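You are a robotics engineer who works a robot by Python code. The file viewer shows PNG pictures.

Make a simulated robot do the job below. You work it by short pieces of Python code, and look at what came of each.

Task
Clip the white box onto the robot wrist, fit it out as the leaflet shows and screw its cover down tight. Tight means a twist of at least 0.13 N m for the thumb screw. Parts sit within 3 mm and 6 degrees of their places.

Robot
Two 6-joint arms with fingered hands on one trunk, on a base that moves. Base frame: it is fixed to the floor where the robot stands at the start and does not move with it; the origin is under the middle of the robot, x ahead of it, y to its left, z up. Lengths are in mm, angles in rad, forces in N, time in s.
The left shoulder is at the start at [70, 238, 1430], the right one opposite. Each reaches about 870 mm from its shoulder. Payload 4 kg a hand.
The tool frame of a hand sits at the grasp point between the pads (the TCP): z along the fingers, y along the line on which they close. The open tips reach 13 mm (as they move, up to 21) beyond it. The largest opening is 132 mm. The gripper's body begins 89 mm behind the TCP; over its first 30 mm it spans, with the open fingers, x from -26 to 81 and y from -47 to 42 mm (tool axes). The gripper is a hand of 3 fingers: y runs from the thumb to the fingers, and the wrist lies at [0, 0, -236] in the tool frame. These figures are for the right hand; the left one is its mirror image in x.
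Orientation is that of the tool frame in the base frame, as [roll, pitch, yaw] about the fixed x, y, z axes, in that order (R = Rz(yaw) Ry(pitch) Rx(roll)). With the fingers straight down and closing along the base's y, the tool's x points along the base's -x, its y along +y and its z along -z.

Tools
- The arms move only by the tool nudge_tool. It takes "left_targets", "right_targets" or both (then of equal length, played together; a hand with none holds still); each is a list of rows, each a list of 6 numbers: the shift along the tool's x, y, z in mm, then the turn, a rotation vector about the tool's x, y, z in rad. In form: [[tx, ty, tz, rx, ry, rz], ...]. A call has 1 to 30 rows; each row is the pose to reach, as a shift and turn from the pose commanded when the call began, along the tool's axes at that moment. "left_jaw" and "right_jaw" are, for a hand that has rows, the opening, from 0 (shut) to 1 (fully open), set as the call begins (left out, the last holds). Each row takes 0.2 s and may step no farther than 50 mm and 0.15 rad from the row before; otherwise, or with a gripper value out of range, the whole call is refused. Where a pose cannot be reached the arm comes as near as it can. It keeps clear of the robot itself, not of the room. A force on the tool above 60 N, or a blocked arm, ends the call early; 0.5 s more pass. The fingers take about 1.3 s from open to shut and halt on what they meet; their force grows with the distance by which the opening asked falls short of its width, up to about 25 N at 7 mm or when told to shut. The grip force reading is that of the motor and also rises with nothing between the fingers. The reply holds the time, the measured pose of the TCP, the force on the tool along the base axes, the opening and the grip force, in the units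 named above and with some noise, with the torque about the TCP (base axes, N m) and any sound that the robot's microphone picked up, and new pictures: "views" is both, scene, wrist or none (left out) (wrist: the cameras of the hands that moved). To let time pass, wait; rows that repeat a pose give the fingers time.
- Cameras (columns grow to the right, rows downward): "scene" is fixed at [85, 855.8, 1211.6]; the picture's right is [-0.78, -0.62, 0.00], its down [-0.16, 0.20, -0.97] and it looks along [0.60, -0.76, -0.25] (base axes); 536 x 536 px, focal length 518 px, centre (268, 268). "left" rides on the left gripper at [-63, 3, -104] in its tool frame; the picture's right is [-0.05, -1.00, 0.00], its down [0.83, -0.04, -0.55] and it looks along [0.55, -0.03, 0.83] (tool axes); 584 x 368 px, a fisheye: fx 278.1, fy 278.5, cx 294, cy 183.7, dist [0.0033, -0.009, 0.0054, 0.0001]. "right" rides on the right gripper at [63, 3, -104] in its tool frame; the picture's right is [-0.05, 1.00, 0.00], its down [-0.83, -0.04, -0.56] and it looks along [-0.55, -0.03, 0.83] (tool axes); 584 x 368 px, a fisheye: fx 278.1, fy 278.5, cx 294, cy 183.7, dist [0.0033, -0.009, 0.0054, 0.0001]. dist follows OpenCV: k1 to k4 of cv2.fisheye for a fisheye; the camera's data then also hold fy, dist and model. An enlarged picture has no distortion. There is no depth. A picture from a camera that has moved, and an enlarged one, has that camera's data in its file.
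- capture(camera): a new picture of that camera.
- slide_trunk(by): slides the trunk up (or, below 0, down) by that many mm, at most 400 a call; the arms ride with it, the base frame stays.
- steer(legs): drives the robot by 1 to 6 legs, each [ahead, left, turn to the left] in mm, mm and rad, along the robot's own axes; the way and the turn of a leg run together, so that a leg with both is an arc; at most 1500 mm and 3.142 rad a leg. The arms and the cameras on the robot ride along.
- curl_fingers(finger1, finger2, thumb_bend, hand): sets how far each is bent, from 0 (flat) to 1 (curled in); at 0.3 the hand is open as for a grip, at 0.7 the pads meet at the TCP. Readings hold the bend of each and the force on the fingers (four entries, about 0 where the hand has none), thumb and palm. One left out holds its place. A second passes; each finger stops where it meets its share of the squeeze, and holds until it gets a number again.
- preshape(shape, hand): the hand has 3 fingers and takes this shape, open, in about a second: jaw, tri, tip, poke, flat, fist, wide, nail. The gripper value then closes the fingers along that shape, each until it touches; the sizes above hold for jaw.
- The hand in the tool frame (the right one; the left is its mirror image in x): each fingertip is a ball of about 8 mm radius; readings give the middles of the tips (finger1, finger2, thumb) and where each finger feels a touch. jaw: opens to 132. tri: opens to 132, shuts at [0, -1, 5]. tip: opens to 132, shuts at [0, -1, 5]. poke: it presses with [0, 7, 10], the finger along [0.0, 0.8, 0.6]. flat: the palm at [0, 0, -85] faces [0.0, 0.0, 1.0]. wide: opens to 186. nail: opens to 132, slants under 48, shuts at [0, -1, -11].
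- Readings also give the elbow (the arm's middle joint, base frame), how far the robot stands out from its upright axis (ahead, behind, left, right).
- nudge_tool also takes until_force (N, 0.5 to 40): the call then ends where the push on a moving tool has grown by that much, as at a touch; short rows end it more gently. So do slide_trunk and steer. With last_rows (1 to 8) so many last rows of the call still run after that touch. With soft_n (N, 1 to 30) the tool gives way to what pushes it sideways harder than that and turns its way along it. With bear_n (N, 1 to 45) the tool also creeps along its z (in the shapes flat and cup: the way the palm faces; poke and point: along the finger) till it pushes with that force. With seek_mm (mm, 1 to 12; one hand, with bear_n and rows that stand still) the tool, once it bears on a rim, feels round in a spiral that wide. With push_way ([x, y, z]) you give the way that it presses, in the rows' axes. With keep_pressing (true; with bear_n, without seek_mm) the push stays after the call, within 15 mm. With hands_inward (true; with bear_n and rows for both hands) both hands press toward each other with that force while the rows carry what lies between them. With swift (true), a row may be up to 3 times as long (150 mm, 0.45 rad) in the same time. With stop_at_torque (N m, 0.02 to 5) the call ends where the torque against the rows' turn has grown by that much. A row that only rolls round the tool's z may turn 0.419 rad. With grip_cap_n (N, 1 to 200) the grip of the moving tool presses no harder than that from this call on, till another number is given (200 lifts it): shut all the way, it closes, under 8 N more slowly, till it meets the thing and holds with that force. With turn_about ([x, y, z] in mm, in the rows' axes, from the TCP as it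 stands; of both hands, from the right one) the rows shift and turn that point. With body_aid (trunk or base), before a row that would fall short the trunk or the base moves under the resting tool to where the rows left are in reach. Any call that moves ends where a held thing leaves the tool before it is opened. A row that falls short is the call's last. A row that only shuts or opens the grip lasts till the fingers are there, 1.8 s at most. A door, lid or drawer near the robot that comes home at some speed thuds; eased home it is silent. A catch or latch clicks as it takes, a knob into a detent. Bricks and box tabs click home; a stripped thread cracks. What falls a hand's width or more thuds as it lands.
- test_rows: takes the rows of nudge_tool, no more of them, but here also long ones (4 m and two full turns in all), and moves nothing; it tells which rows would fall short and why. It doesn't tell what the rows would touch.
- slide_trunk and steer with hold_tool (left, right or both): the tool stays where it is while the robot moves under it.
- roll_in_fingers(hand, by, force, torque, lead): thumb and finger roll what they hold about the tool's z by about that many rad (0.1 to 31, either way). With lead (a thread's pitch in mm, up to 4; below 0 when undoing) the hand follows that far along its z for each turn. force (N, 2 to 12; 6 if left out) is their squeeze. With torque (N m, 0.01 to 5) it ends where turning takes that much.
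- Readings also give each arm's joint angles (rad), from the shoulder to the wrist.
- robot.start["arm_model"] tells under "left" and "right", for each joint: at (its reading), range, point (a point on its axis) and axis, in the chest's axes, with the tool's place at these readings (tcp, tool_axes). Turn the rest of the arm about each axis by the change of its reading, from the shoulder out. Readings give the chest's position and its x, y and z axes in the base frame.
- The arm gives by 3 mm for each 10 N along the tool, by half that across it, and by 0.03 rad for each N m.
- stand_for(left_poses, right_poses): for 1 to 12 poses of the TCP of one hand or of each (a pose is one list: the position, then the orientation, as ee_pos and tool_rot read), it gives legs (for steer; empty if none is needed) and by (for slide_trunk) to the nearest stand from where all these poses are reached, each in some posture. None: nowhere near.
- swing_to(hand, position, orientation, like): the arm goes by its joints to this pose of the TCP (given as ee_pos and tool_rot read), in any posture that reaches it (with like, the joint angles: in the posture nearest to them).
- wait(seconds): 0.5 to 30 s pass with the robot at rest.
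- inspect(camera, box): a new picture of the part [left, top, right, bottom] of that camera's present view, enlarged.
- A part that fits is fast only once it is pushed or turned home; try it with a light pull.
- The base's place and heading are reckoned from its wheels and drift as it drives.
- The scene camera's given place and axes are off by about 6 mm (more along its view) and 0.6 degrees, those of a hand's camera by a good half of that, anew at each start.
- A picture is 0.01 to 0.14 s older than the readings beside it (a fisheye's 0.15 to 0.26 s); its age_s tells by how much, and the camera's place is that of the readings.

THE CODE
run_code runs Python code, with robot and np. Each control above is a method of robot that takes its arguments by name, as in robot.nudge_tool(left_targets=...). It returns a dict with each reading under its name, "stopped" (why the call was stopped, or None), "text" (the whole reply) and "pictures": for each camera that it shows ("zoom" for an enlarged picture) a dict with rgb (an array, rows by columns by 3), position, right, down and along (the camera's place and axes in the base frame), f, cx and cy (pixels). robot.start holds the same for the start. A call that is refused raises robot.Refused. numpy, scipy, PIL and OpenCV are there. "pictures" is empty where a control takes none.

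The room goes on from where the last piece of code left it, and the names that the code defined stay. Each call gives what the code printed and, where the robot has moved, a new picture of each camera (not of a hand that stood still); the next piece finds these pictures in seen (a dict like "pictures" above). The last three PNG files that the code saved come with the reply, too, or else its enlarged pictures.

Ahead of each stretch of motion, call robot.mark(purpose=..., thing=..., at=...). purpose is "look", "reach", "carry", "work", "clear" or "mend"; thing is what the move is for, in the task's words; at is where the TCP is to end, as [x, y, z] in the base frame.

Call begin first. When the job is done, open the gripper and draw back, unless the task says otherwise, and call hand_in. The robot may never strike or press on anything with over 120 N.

Request:
begin()

```text
The code runs in /workdir/runs/start0.
t: 0.0
left_ee_pos: [420.7, 457.2, 1183.4]
left_tool_rot: [3.141, -0.002, 3.141]
left_wrist_force: [-0.5, 0.2, 0.8]
left_moment: [0.01, 0.03, -0.01]
left_grip_width: 132.1
left_finger_force: 0.1
left_shape: jaw
left_bend: [0.3, 0.3, 0.3]
left_finger forces: [0.0, 0.0, 0.0, 0.0, 0.1, 0.0]
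left_fingertips: [[-12.4, 73.7, 5.6], [12.0, 73.1, 5.4], [0.3, -75.0, 3.0]]
left_joint angles: [-0.291, 1.969, 0.0, 1.93, -1.299, 1.159, -1.21]
left_elbow: [135.2, 533.7, 1541.9]
right_ee_pos: [410.3, -360.9, 1160.4]
right_tool_rot: [-3.141, -0.003, 3.141]
right_wrist_force: [0.2, -0.3, 0.8]
right_moment: [-0.04, 0.0, -0.01]
right_grip_width: 131.8
right_finger_force: 0.1
right_shape: jaw
right_bend: [0.3, 0.3, 0.3]
right_finger forces: [0.1, 0.0, 0.0, 0.1, 0.0, 0.0]
right_fingertips: [[11.7, 74.2, 5.3], [-13.4, 74.3, 5.0], [0.5, -75.6, 3.4]]
right_joint angles: [-0.487, 2.382, 0.0, 2.126, -1.115, 0.744, 2.135]
right_elbow: [202.6, -458.2, 1623.2]
trunk travel left (down, up): [-875.0, 65.0]
robot x, y, heading: [1.3, 3.6, 0.002]
stands out: [508.0, 235.0, 608.0, 536.0]
chest position: [3.2, 1.1, 1429.0]
chest axes: [[1.0, 0.0, -0.0021], [0.0, 1.0, -0.0003], [0.0021, 0.0003, 1.0]]
at 0 s; pictures: scene, right, left
```

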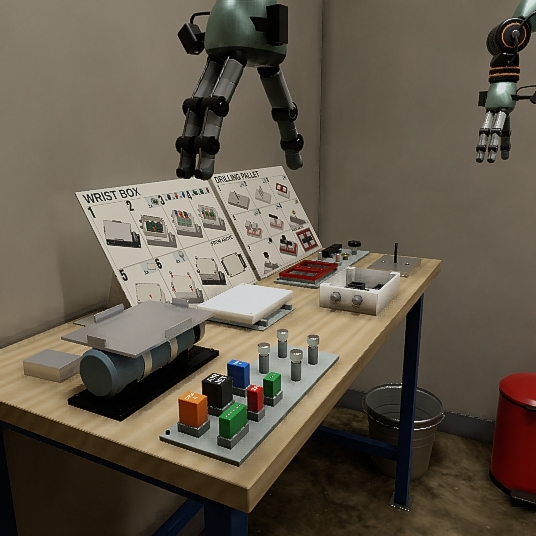

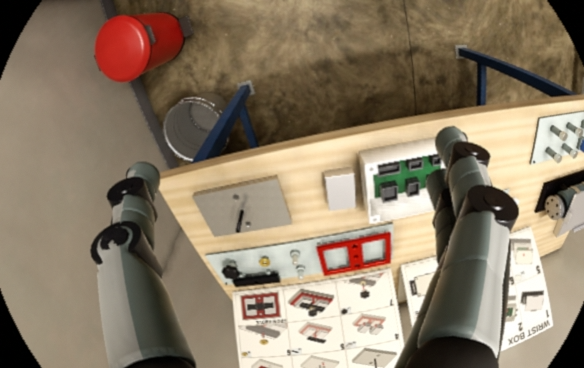

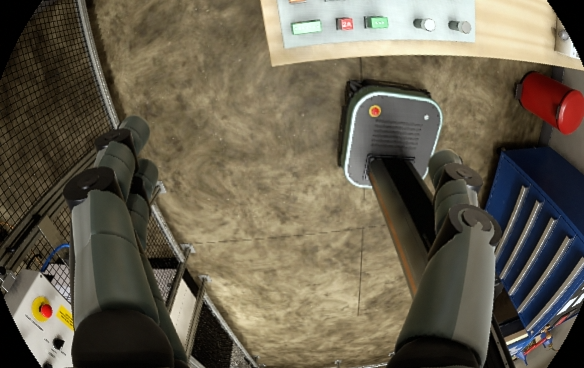

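```python
from PIL import Image
import json
print({k:(v if k not in('pictures','text') else None) for k,v in robot.start.items()})
for k,p in robot.start['pictures'].items():
    print(k,{a:(b if a!='rgb' else b.shape) for a,b in p.items()})
r=robot.inspect(camera='scene',box=[70,160,270,330])
z=r['pictures']['zoom']; print({a:(b if a!='rgb' else b.shape) for a,b in z.items()})
r=robot.inspect(camera='scene',box=[150,320,350,480])
r=robot.inspect(camera='scene',box=[10,270,240,440])
```

```text
{'stopped': None, 'text': None, 't': 0.0, 'left_ee_pos': [420.7, 457.2, 1183.4], 'left_tool_rot': [3.141, -0.002, 3.141], 'left_wrist_force': [-0.5, 0.2, 0.8], 'left_moment': [0.01, 0.03, -0.01], 'left_grip_width': 132.1, 'left_finger_force': 0.1, 'left_shape': 'jaw', 'left_bend': [0.3, 0.3, 0.3], 'left_finger forces': [0.0, 0.0, 0.0, 0.0, 0.1, 0.0], 'left_fingertips': [[-12.4, 73.7, 5.6], [12.0, 73.1, 5.4], [0.3, -75.0, 3.0]], 'left_joint angles': [-0.291, 1.969, 0.0, 1.93, -1.299, 1.159, -1.21], 'left_elbow': [135.2, 533.7, 1541.9], 'right_ee_pos': [410.3, -360.9, 1160.4], 'right_tool_rot': [-3.141, -0.003, 3.141], 'right_wrist_force': [0.2, -0.3, 0.8], 'right_moment': [-0.04, 0.0, -0.01], 'right_grip_width': 131.8, 'right_finger_force': 0.1, 'right_shape': 'jaw', 'right_bend': [0.3, 0.3, 0.3], 'right_finger forces': [0.1, 0.0, 0.0, 0.1, 0.0, 0.0], 'right_fingertips': [[11.7, 74.2, 5.3], [-13.4, 74.3, 5.0], [0.5, -75.6, 3.4]], 'right_joint angles': [-0.487, 2.382, 0.0, 2.126, -1.115, 0.744, 2.135], 'right_elbow': [202.6, -458.2, 1623.2], 'trunk travel left (down, up)': [-875.0, 65.0], 'robot x, y, heading': [1.3, 3.6, 0.002], 'stands out': [508.0, 235.0, 608.0, 536.0], 'chest position': [3.2, 1.1, 1429.0], 'chest axes': [[1.0, 0.0, -0.0021], [0.0, 1.0, -0.0003], [0.0021, 0.0003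, 1.0]], 'pictures': None, 'arm_model': {'left': {'at': [-0.29164, 1.96925, 0.0, 1.93016, -1.29852, 1.15838, -1.20934], 'range': [[-1.15192, 2.96706], [-0.40143, 2.56563], [0.0, 0.0], [0.03491, 2.51327], [-2.86234, 2.86234], [-2.00713, 2.00713], [-3.00197, 3.00197]], 'point': [[67.0, 167.4, 0.6], [67.0, 237.2, 0.7], [77.7, 325.8, 36.5], [131.2, 532.6, 111.4], [231.0, 525.7, 78.6], [415.1, 456.2, -6.8], [415.3, 456.2, -61.8]], 'axis': [[0.0, -1.0, -0.0003], [0.9584, 0.0001, -0.2855], [0.0, 0.0, 0.0], [-0.2632, 0.3884, -0.8831], [-0.8582, 0.324, 0.3982], [0.3537, 0.9354, 0.0013], [-0.0031, -0.0002, 1.0]], 'slides': [False, False, False, False, False, False, False], 'tcp': [415.8, 456.2, -243.1], 'tool_axes': [[-1.0, 0.0, -0.0031], [0.0, 1.0, 0.0002], [0.0031, 0.0002, -1.0]]}, 'right': {'at': [-0.48695, 2.38168, 0.0, 2.12564, -1.11474, 0.74351, 2.13436], 'range': [[-1.15192, 2.96706], [-0.40143, 2.56563], [0.0, 0.0], [0.03491, 2.51327], [-2.86234, 2.86234], [-2.00713, 2.00713], [-3.00197, 3.00197]], 'point': [[67.0, -168.3, 0.5], [67.0, -238.1, 0.5], [99.5, -304.4, 62.1], [201.8, -459.0, 192.1], [282.3, -439.9, 126.9], [405.4, -362.0, -30.5], [405.5, -361.9, -85.5]], 'axis': [[0.0, -1.0, -0.0003], [-0.8847, -0.0002, 0.4661], [0.0, 0.0, 0.0], [0.3211, 0.7247, 0.6097], [0.574, 0.3631, -0.7339], [-0.5349, 0.8449, -0.0003], [0.0029, 0.0015, -1.0]], 'slides': [False, False, False, False, False, False, False], 'tcp': [406.1, -361.6, -266.8], 'tool_axes': [[-1.0, -0.0008, -0.0029], [-0.0008, 1.0, 0.0015], [0.0029, 0.0015, -1.0]]}}}
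scene {'position': array([  85. ,  855.8, 1211.6]), 'right': array([-0.7824, -0.6228,  0.    ]), 'down': array([-0.1572,  0.1975, -0.9676]), 'along': array([ 0.6027, -0.757 , -0.2524]), 'f': 518.2, 'cx': 268.0, 'cy': 268.0, 'age_s': 0.037, 'rgb': (536, 536, 3)}
right {'position': array([ 347.6, -357.1, 1263.8]), 'right': array([4.910e-02, 9.988e-01, 4.000e-04]), 'down': array([ 0.8315, -0.0412,  0.554 ]), 'along': array([ 0.5533, -0.0268, -0.8325]), 'f': 278.1, 'cx': 294.0, 'cy': 183.7, 'fy': 278.5, 'dist': array([ 0.0033, -0.009 ,  0.0054,  0.0001]), 'model': 'fisheye', 'age_s': 0.218, 'rgb': (368, 584, 3)}
left {'position': array([ 484.4,  461.1, 1285.7]), 'right': array([ 5.180e-02, -9.986e-01,  4.000e-04]), 'down': array([-0.8298, -0.0429,  0.5564]), 'along': array([-0.5556, -0.0291, -0.8309]), 'f': 278.1, 'cx': 294.0, 'cy': 183.7, 'fy': 278.5, 'dist': array([ 0.0033, -0.009 ,  0.0054,  0.0001]), 'model': 'fisheye', 'age_s': 0.201, 'rgb': (368, 584, 3)}
{'position': array([  85. ,  855.8, 1211.6]), 'right': array([-0.7824, -0.6228,  0.    ]), 'down': array([-0.1572,  0.1975, -0.9676]), 'along': array([ 0.6027, -0.757 , -0.2524]), 'f': 1388.8, 'cx': 530.6, 'cy': 329.6, 'age_s': 0.037, 'rgb': (536, 536, 3)}
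at 0 s; pictures: 002_zoom.png, 003_zoom.png, 004_zoom.png
```

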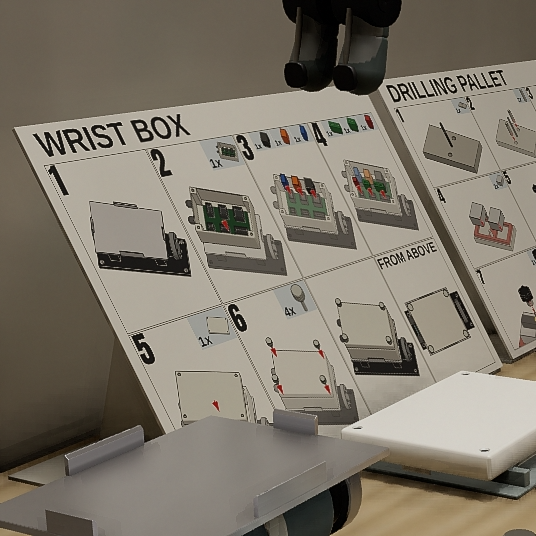

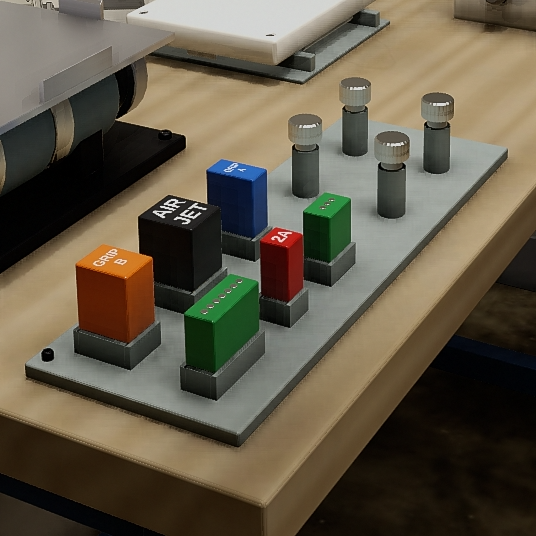

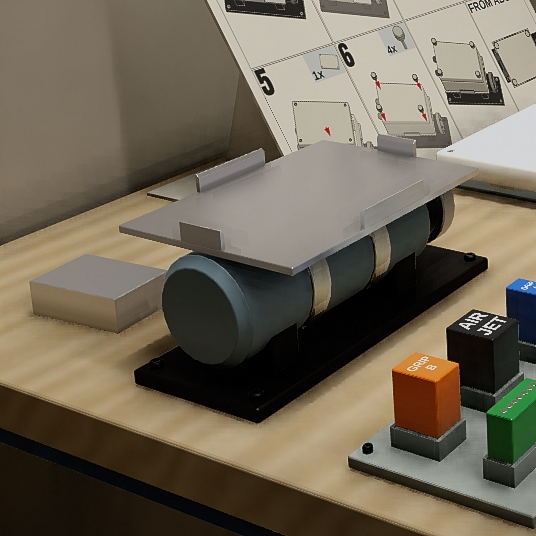

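```python
def zoom(cam,box,name=None,scale=1):
    r=robot.inspect(camera=cam,box=box); z=r['pictures']['zoom']
    if name:
        im=Image.fromarray(z['rgb'])
        if scale!=1: im=im.resize((int(im.width*scale),int(im.height*scale)),Image.LANCZOS)
        im.save(name)
    return z
zoom('scene',[118,200,188,270],'a.png',2)
zoom('scene',[155,195,235,275],'b.png',2)
zoom('scene',[170,245,260,320],'c.png',2)
```

```text
at 0 s; pictures: a.png, b.png, c.png
```

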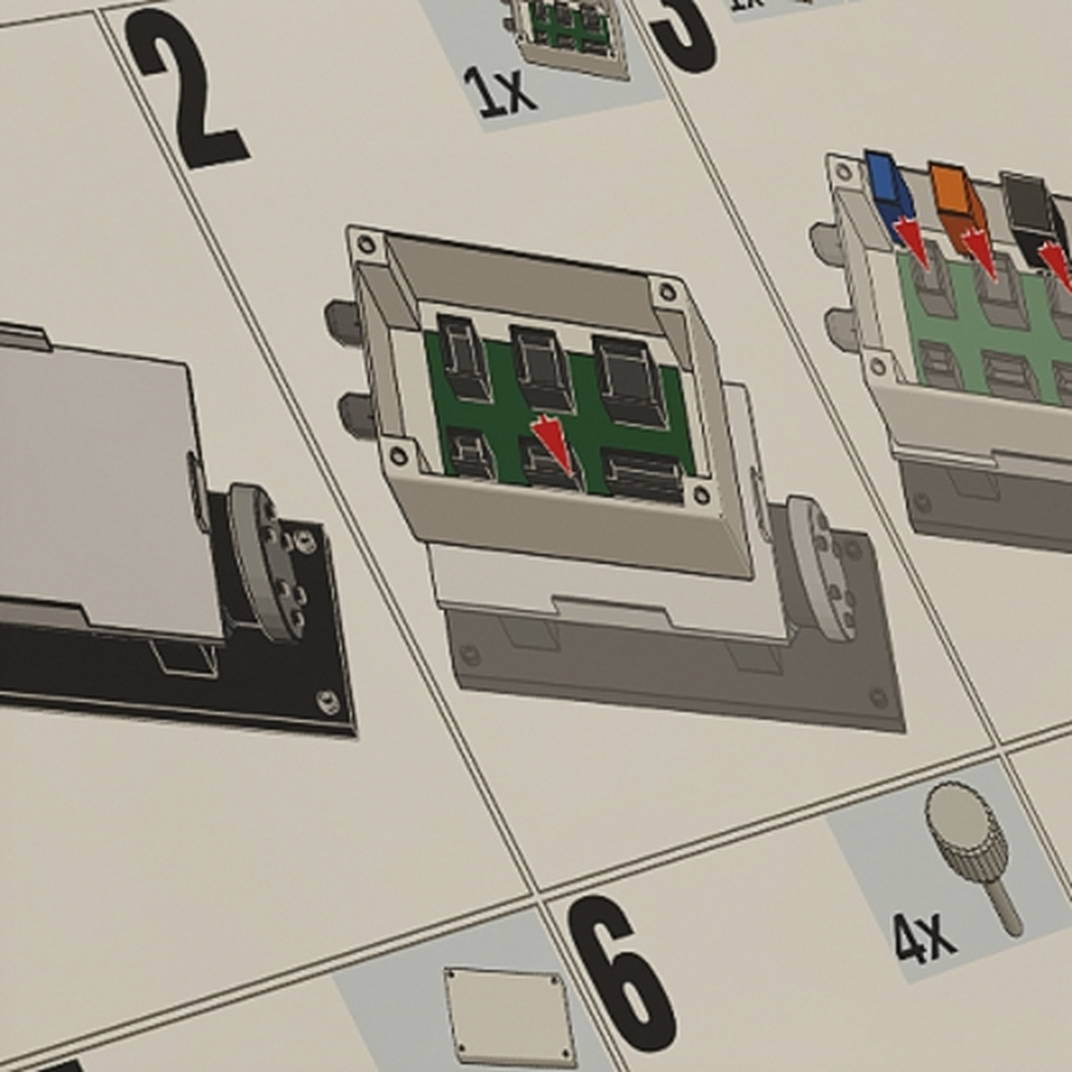

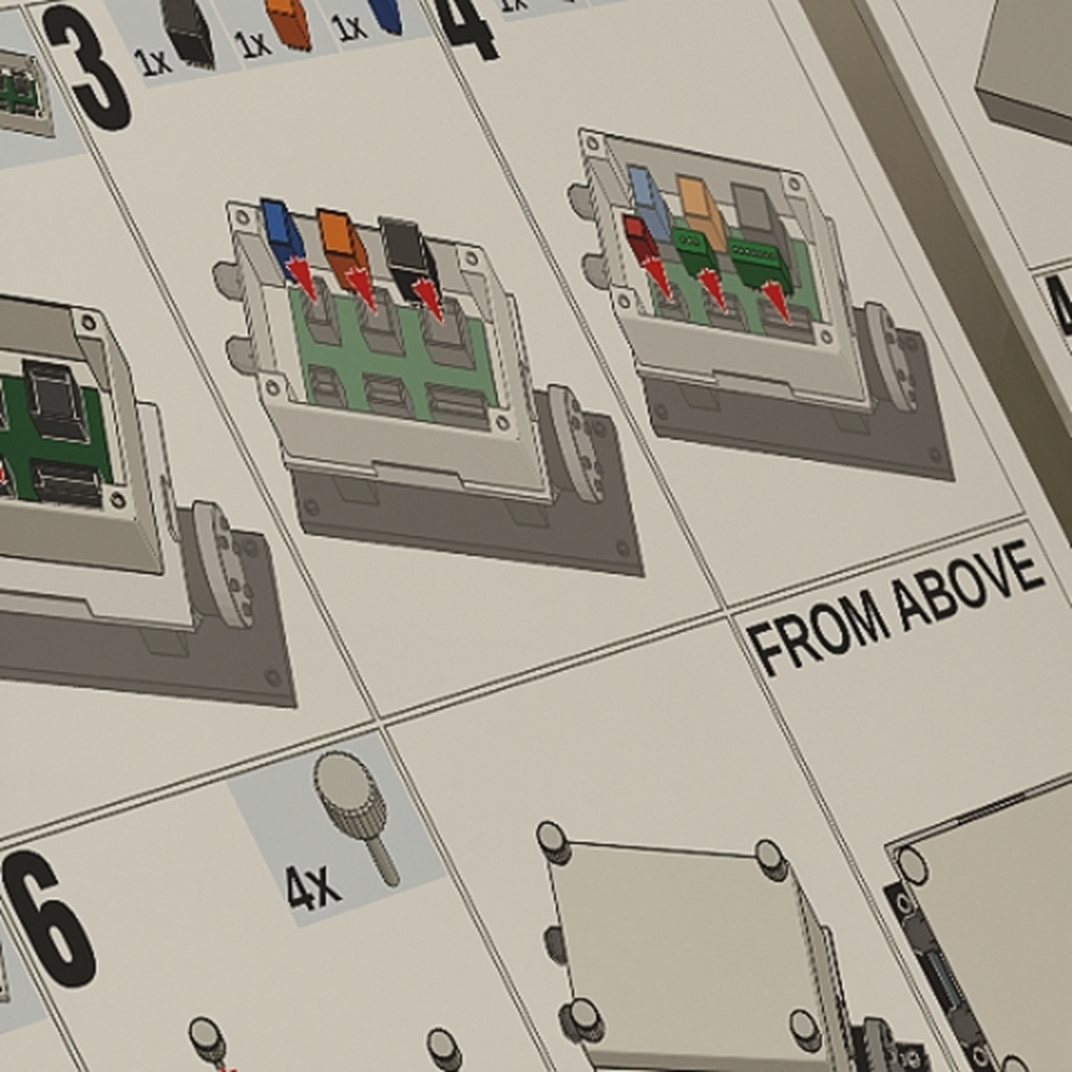

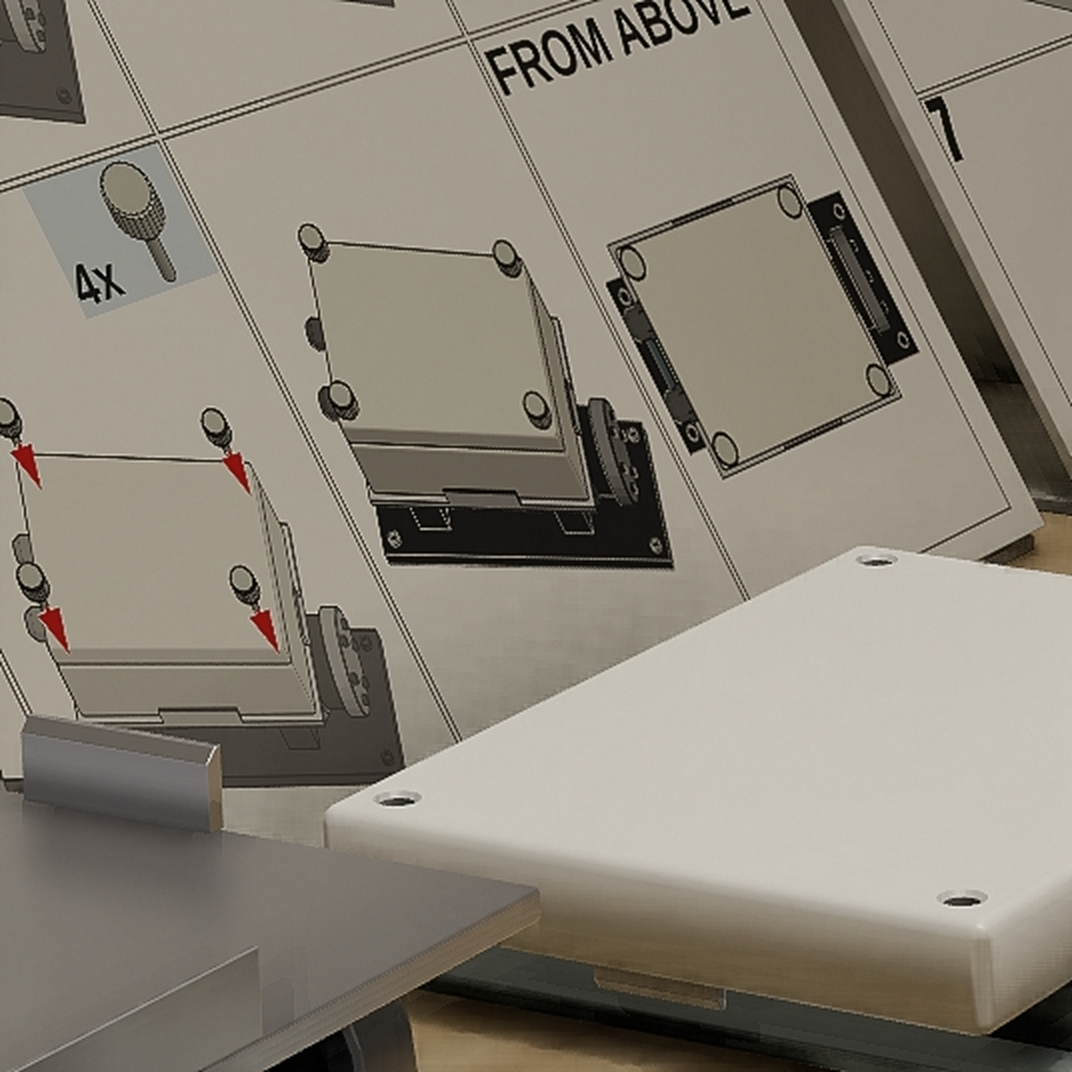

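```python
zoom('scene',[305,240,415,330],'a.png',2)
zoom('right',[340,120,480,240],'b.png',2)
zoom('right',[380,190,584,368],'c.png',2)
```

```text
at 0 s; pictures: a.png, b.png, c.png
```

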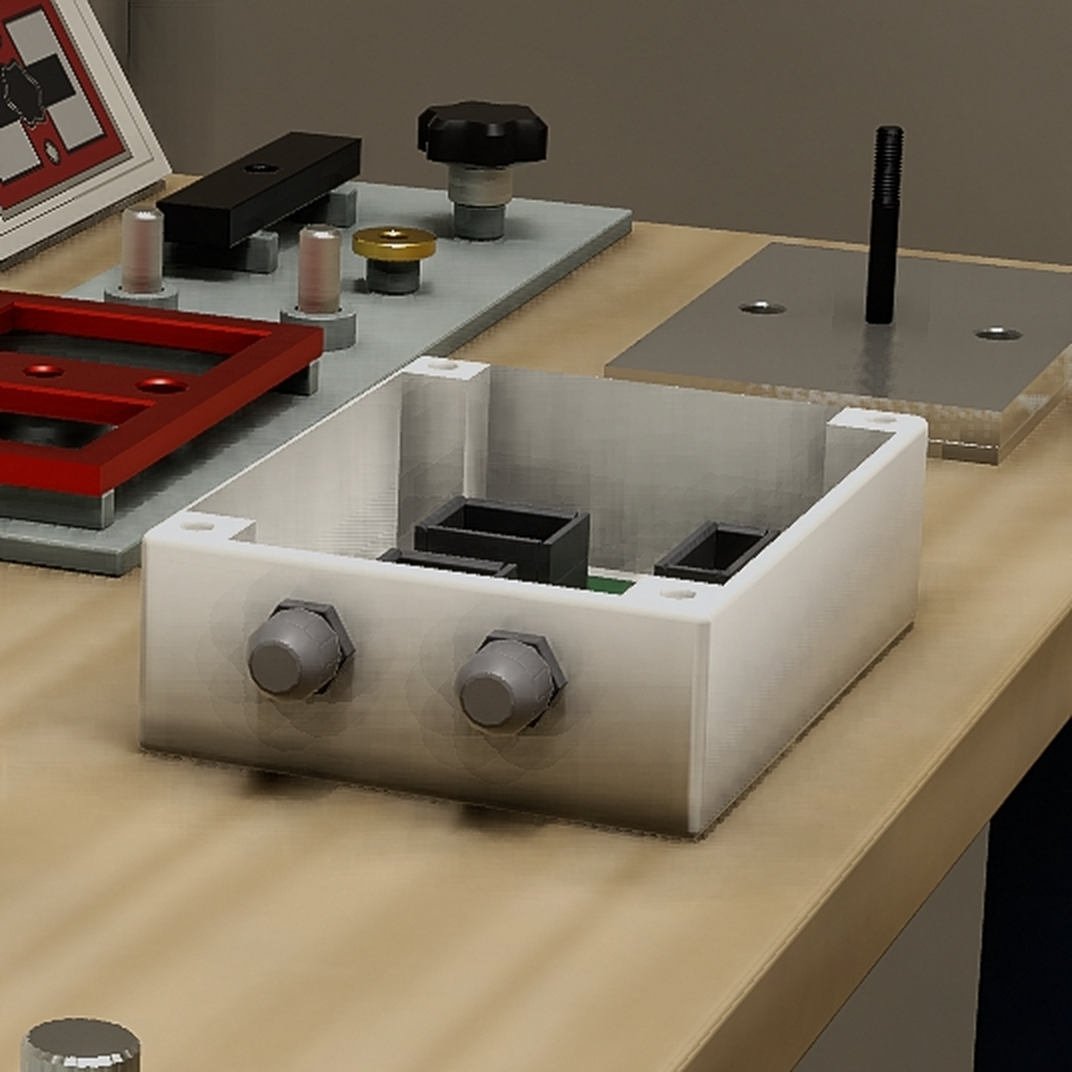

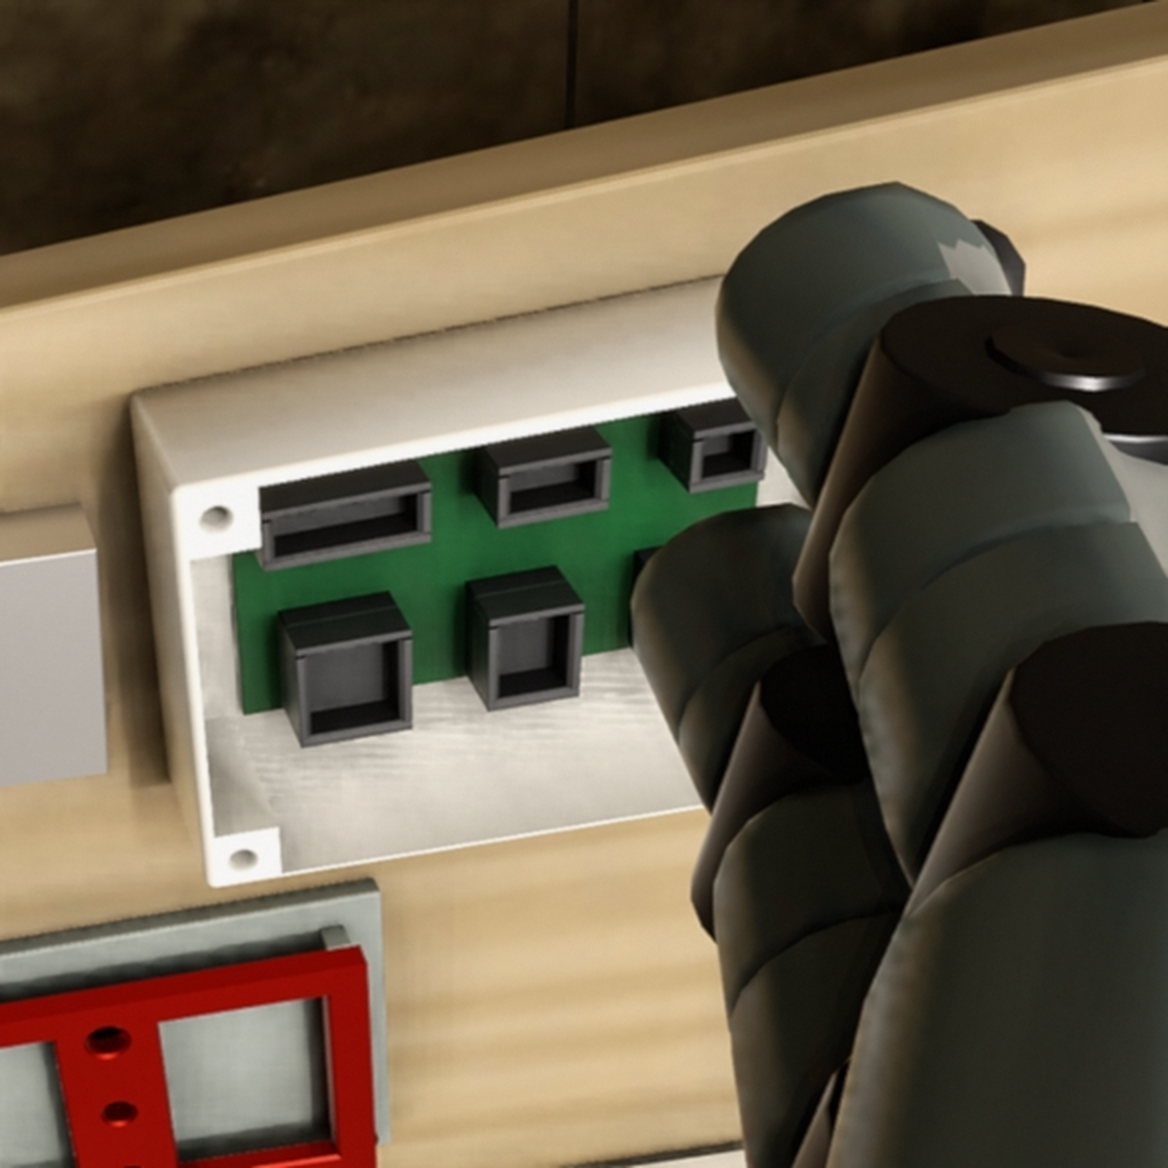

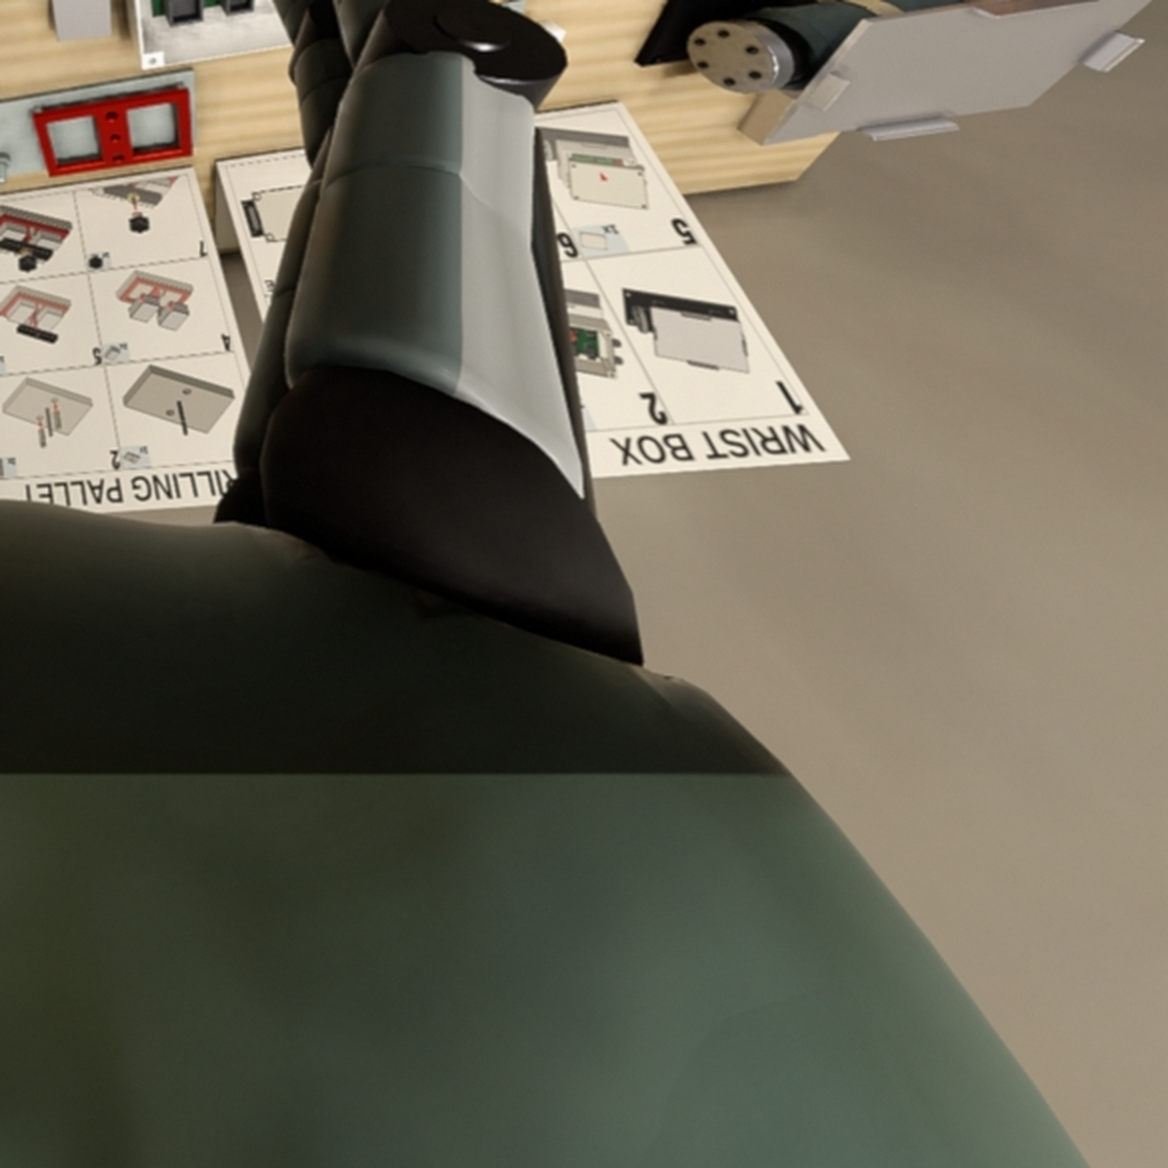

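```python
import cv2
from scipy.spatial.transform import Rotation as Rot
from scipy.optimize import least_squares
np.set_printoptions(precision=2,suppress=True,linewidth=150)
def ray(p,u,v):
    fx=p['f']; fy=p.get('fy',p['f'])
    x=(u-p['cx'])/fx; y=(v-p['cy'])/fy
    if p.get('model')=='fisheye':
        k=p['dist']; td=np.hypot(x,y); t=td
        for _ in range(10):
            t=td/(1+k[0]*t**2+k[1]*t**4+k[2]*t**6+k[3]*t**8)
        s=np.sin(t)/max(td,1e-9); d=np.array([x*s,y*s,np.cos(t)])
    else:
        d=np.array([x,y,1.0]); d/=np.linalg.norm(d)
    M=np.array([p['right'],p['down'],p['along']]).T
    d=M@d
    return np.array(p['position'],float),d/np.linalg.norm(d)
def proj(p,X):
    X=np.asarray(X,float)
    M=np.array([p['right'],p['down'],p['along']])
    c=(X-p['position'])@M.T
    fx=p['f']; fy=p.get('fy',p['f'])
    if p.get('model')=='fisheye':
        k=p['dist']; r=np.hypot(c[...,0],c[...,1]); t=np.arctan2(r,c[...,2])
        td=t*(1+k[0]*t**2+k[1]*t**4+k[2]*t**6+k[3]*t**8); s=td/np.maximum(r,1e-9)
        return np.stack([p['cx']+fx*c[...,0]*s,p['cy']+fy*c[...,1]*s],-1)
    return np.stack([p['cx']+fx*c[...,0]/c[...,2],p['cy']+fy*c[...,1]/c[...,2]],-1)
def onz(p,u,v,z):
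    o,d=ray(p,u,v); return o+d*(z-o[2])/d[2]
def tri(obs):
    A=np.zeros((3,3));b=np.zeros(3); rs=[ray(*o) for o in obs]
    for o,d in rs:
        P=np.eye(3)-np.outer(d,d);A+=P;b+=P@o
    X=np.linalg.solve(A,b)
    return X,np.array([np.linalg.norm(np.cross(X-o,d)) for o,d in rs])
def show(z,name,scale=2):
    im=Image.fromarray(z['rgb']); im=im.resize((int(im.width*scale),int(im.height*scale)),Image.LANCZOS); im.save(name)
Z={}
Z['sbox']=zoom('scene',[305,240,415,330])
Z['rbox']=zoom('right',[340,120,480,240])
Z['rtray']=zoom('right',[500,100,584,240],'a.png',2)
Z['ltray']=zoom('left',[255,0,485,80],'b.png',2)
Z['swr']=zoom('scene',[50,280,230,440],'c.png',2)
for k in Z: print(k,{a:(b if a!='rgb' else b.shape) for a,b in Z[k].items()})
```

```text
sbox {'position': array([  85. ,  855.8, 1211.6]), 'right': array([-0.78, -0.62,  0.  ]), 'down': array([-0.16,  0.2 , -0.97]), 'along': array([ 0.6 , -0.76, -0.25]), 'f': 2525.1, 'cx': -180.3, 'cy': 185.2, 'age_s': 0.037, 'rgb': (536, 536, 3)}
rbox {'position': array([ 347.6, -357.1, 1263.8]), 'right': array([0.05, 1.  , 0.  ]), 'down': array([ 0.83, -0.04,  0.55]), 'along': array([ 0.55, -0.03, -0.83]), 'f': 911.0, 'cx': -152.2, 'cy': 307.1, 'age_s': 0.218, 'rgb': (584, 584, 3)}
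rtray {'position': array([ 347.6, -357.1, 1263.8]), 'right': array([0.05, 1.  , 0.  ]), 'down': array([ 0.83, -0.04,  0.55]), 'along': array([ 0.55, -0.03, -0.83]), 'f': 646.4, 'cx': -592.0, 'cy': 350.9, 'age_s': 0.218, 'rgb': (584, 584, 3)}
ltray {'position': array([ 484.4,  461.1, 1285.7]), 'right': array([ 0.05, -1.  ,  0.  ]), 'down': array([-0.83, -0.04,  0.56]), 'along': array([-0.56, -0.03, -0.83]), 'f': 494.9, 'cx': 82.0, 'cy': 630.1, 'age_s': 0.201, 'rgb': (584, 584, 3)}
swr {'position': array([  85. ,  855.8, 1211.6]), 'right': array([-0.78, -0.62,  0.  ]), 'down': array([-0.16,  0.2 , -0.97]), 'along': array([ 0.6 , -0.76, -0.25]), 'f': 1543.1, 'cx': 649.2, 'cy': -6.0, 'age_s': 0.037, 'rgb': (536, 536, 3)}
at 0 s; pictures: a.png, b.png, c.png
```

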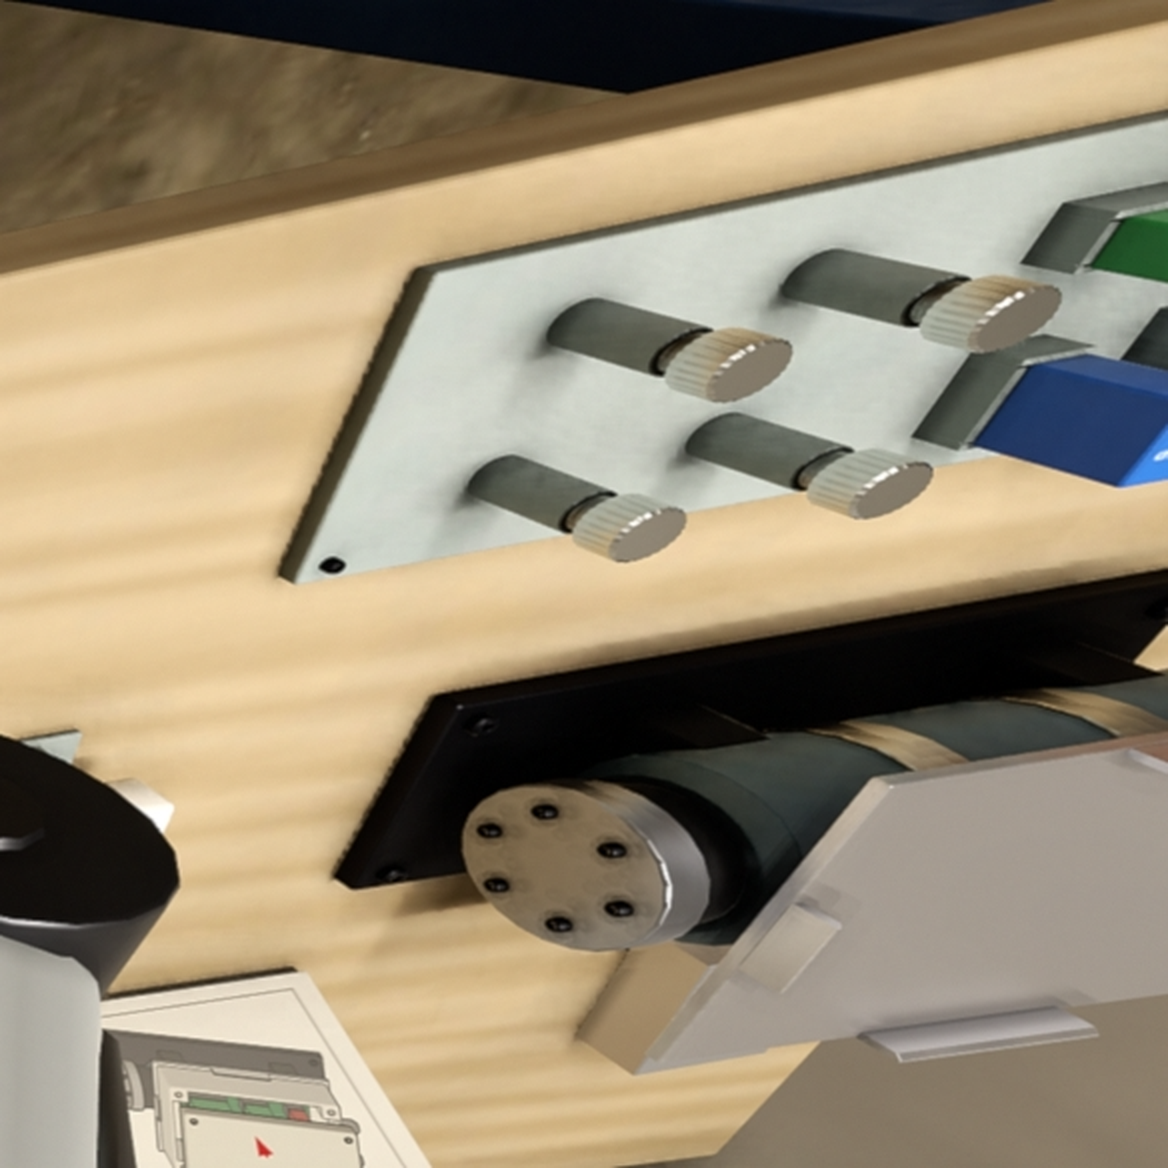

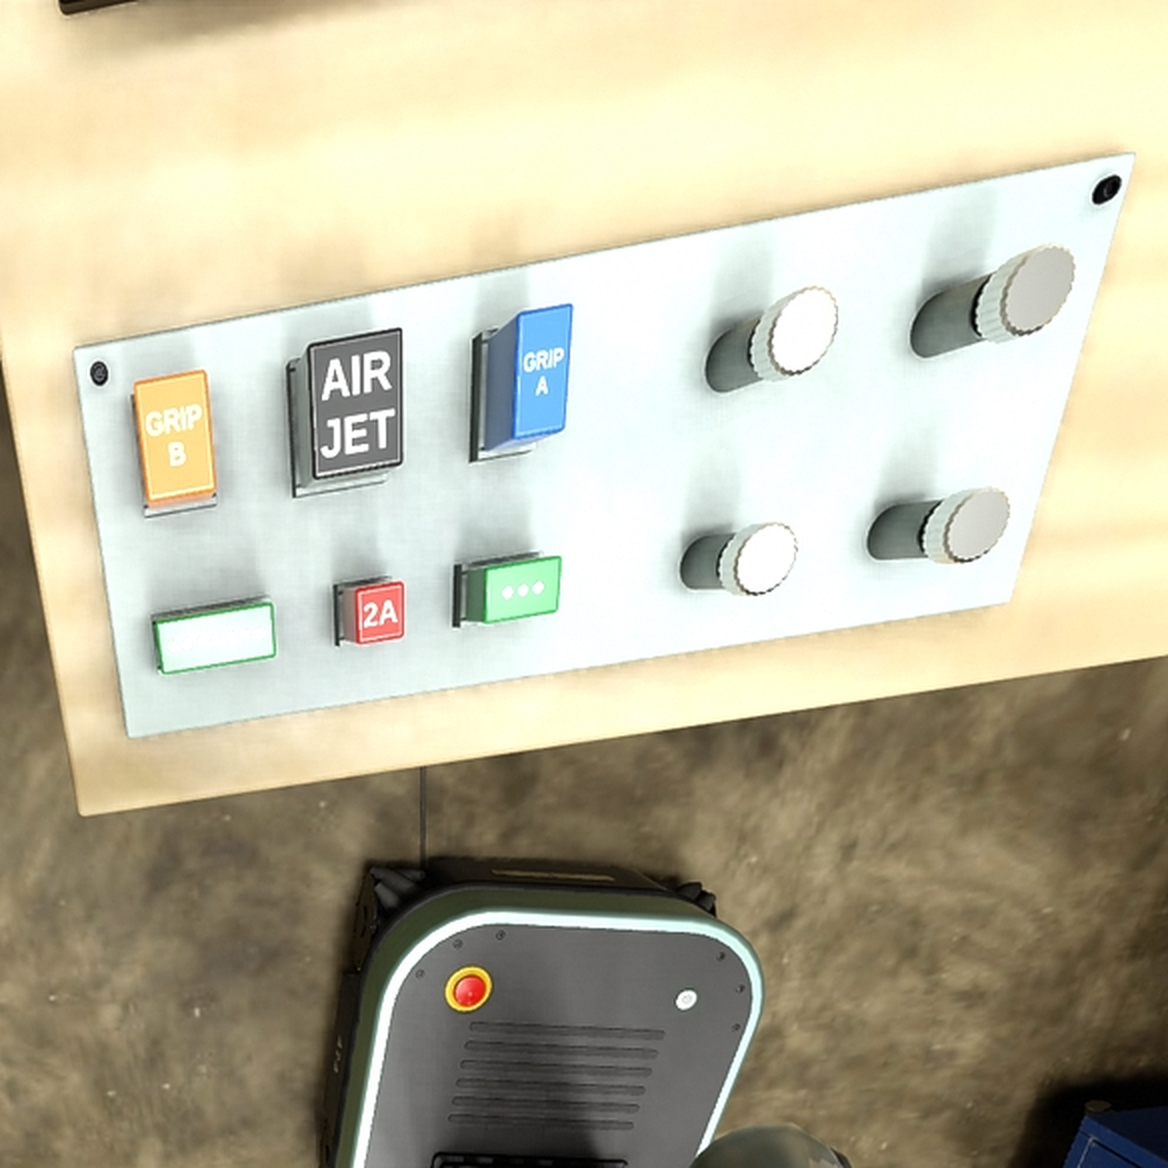

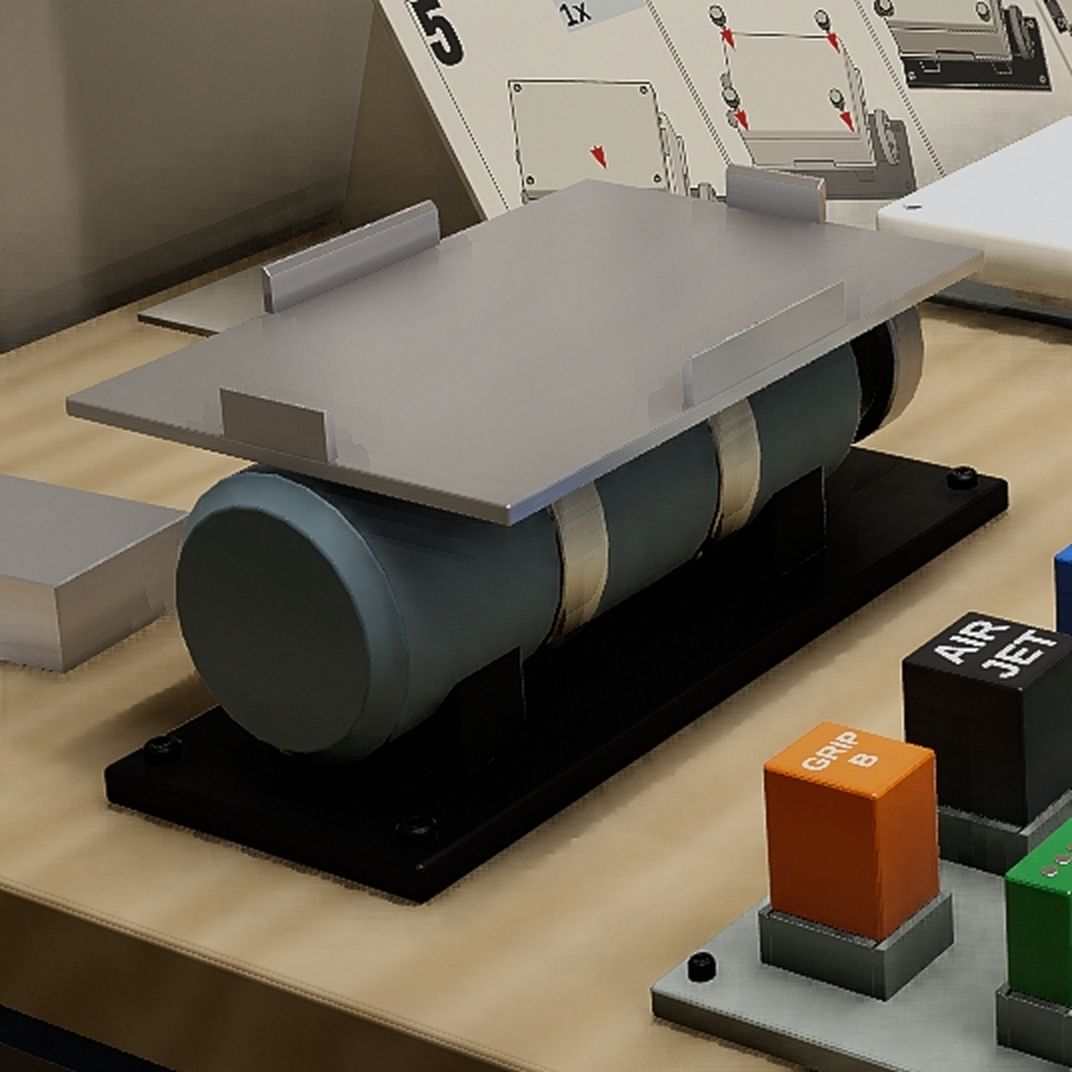

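```python
Z['stray1']=zoom('scene',[155,350,295,475],'a.png',2)
Z['stray2']=zoom('scene',[245,315,345,400],'b.png',2)
Z['scov']=zoom('scene',[185,265,305,345],'c.png',2)
```

```text
at 0 s; pictures: a.png, b.png, c.png
```

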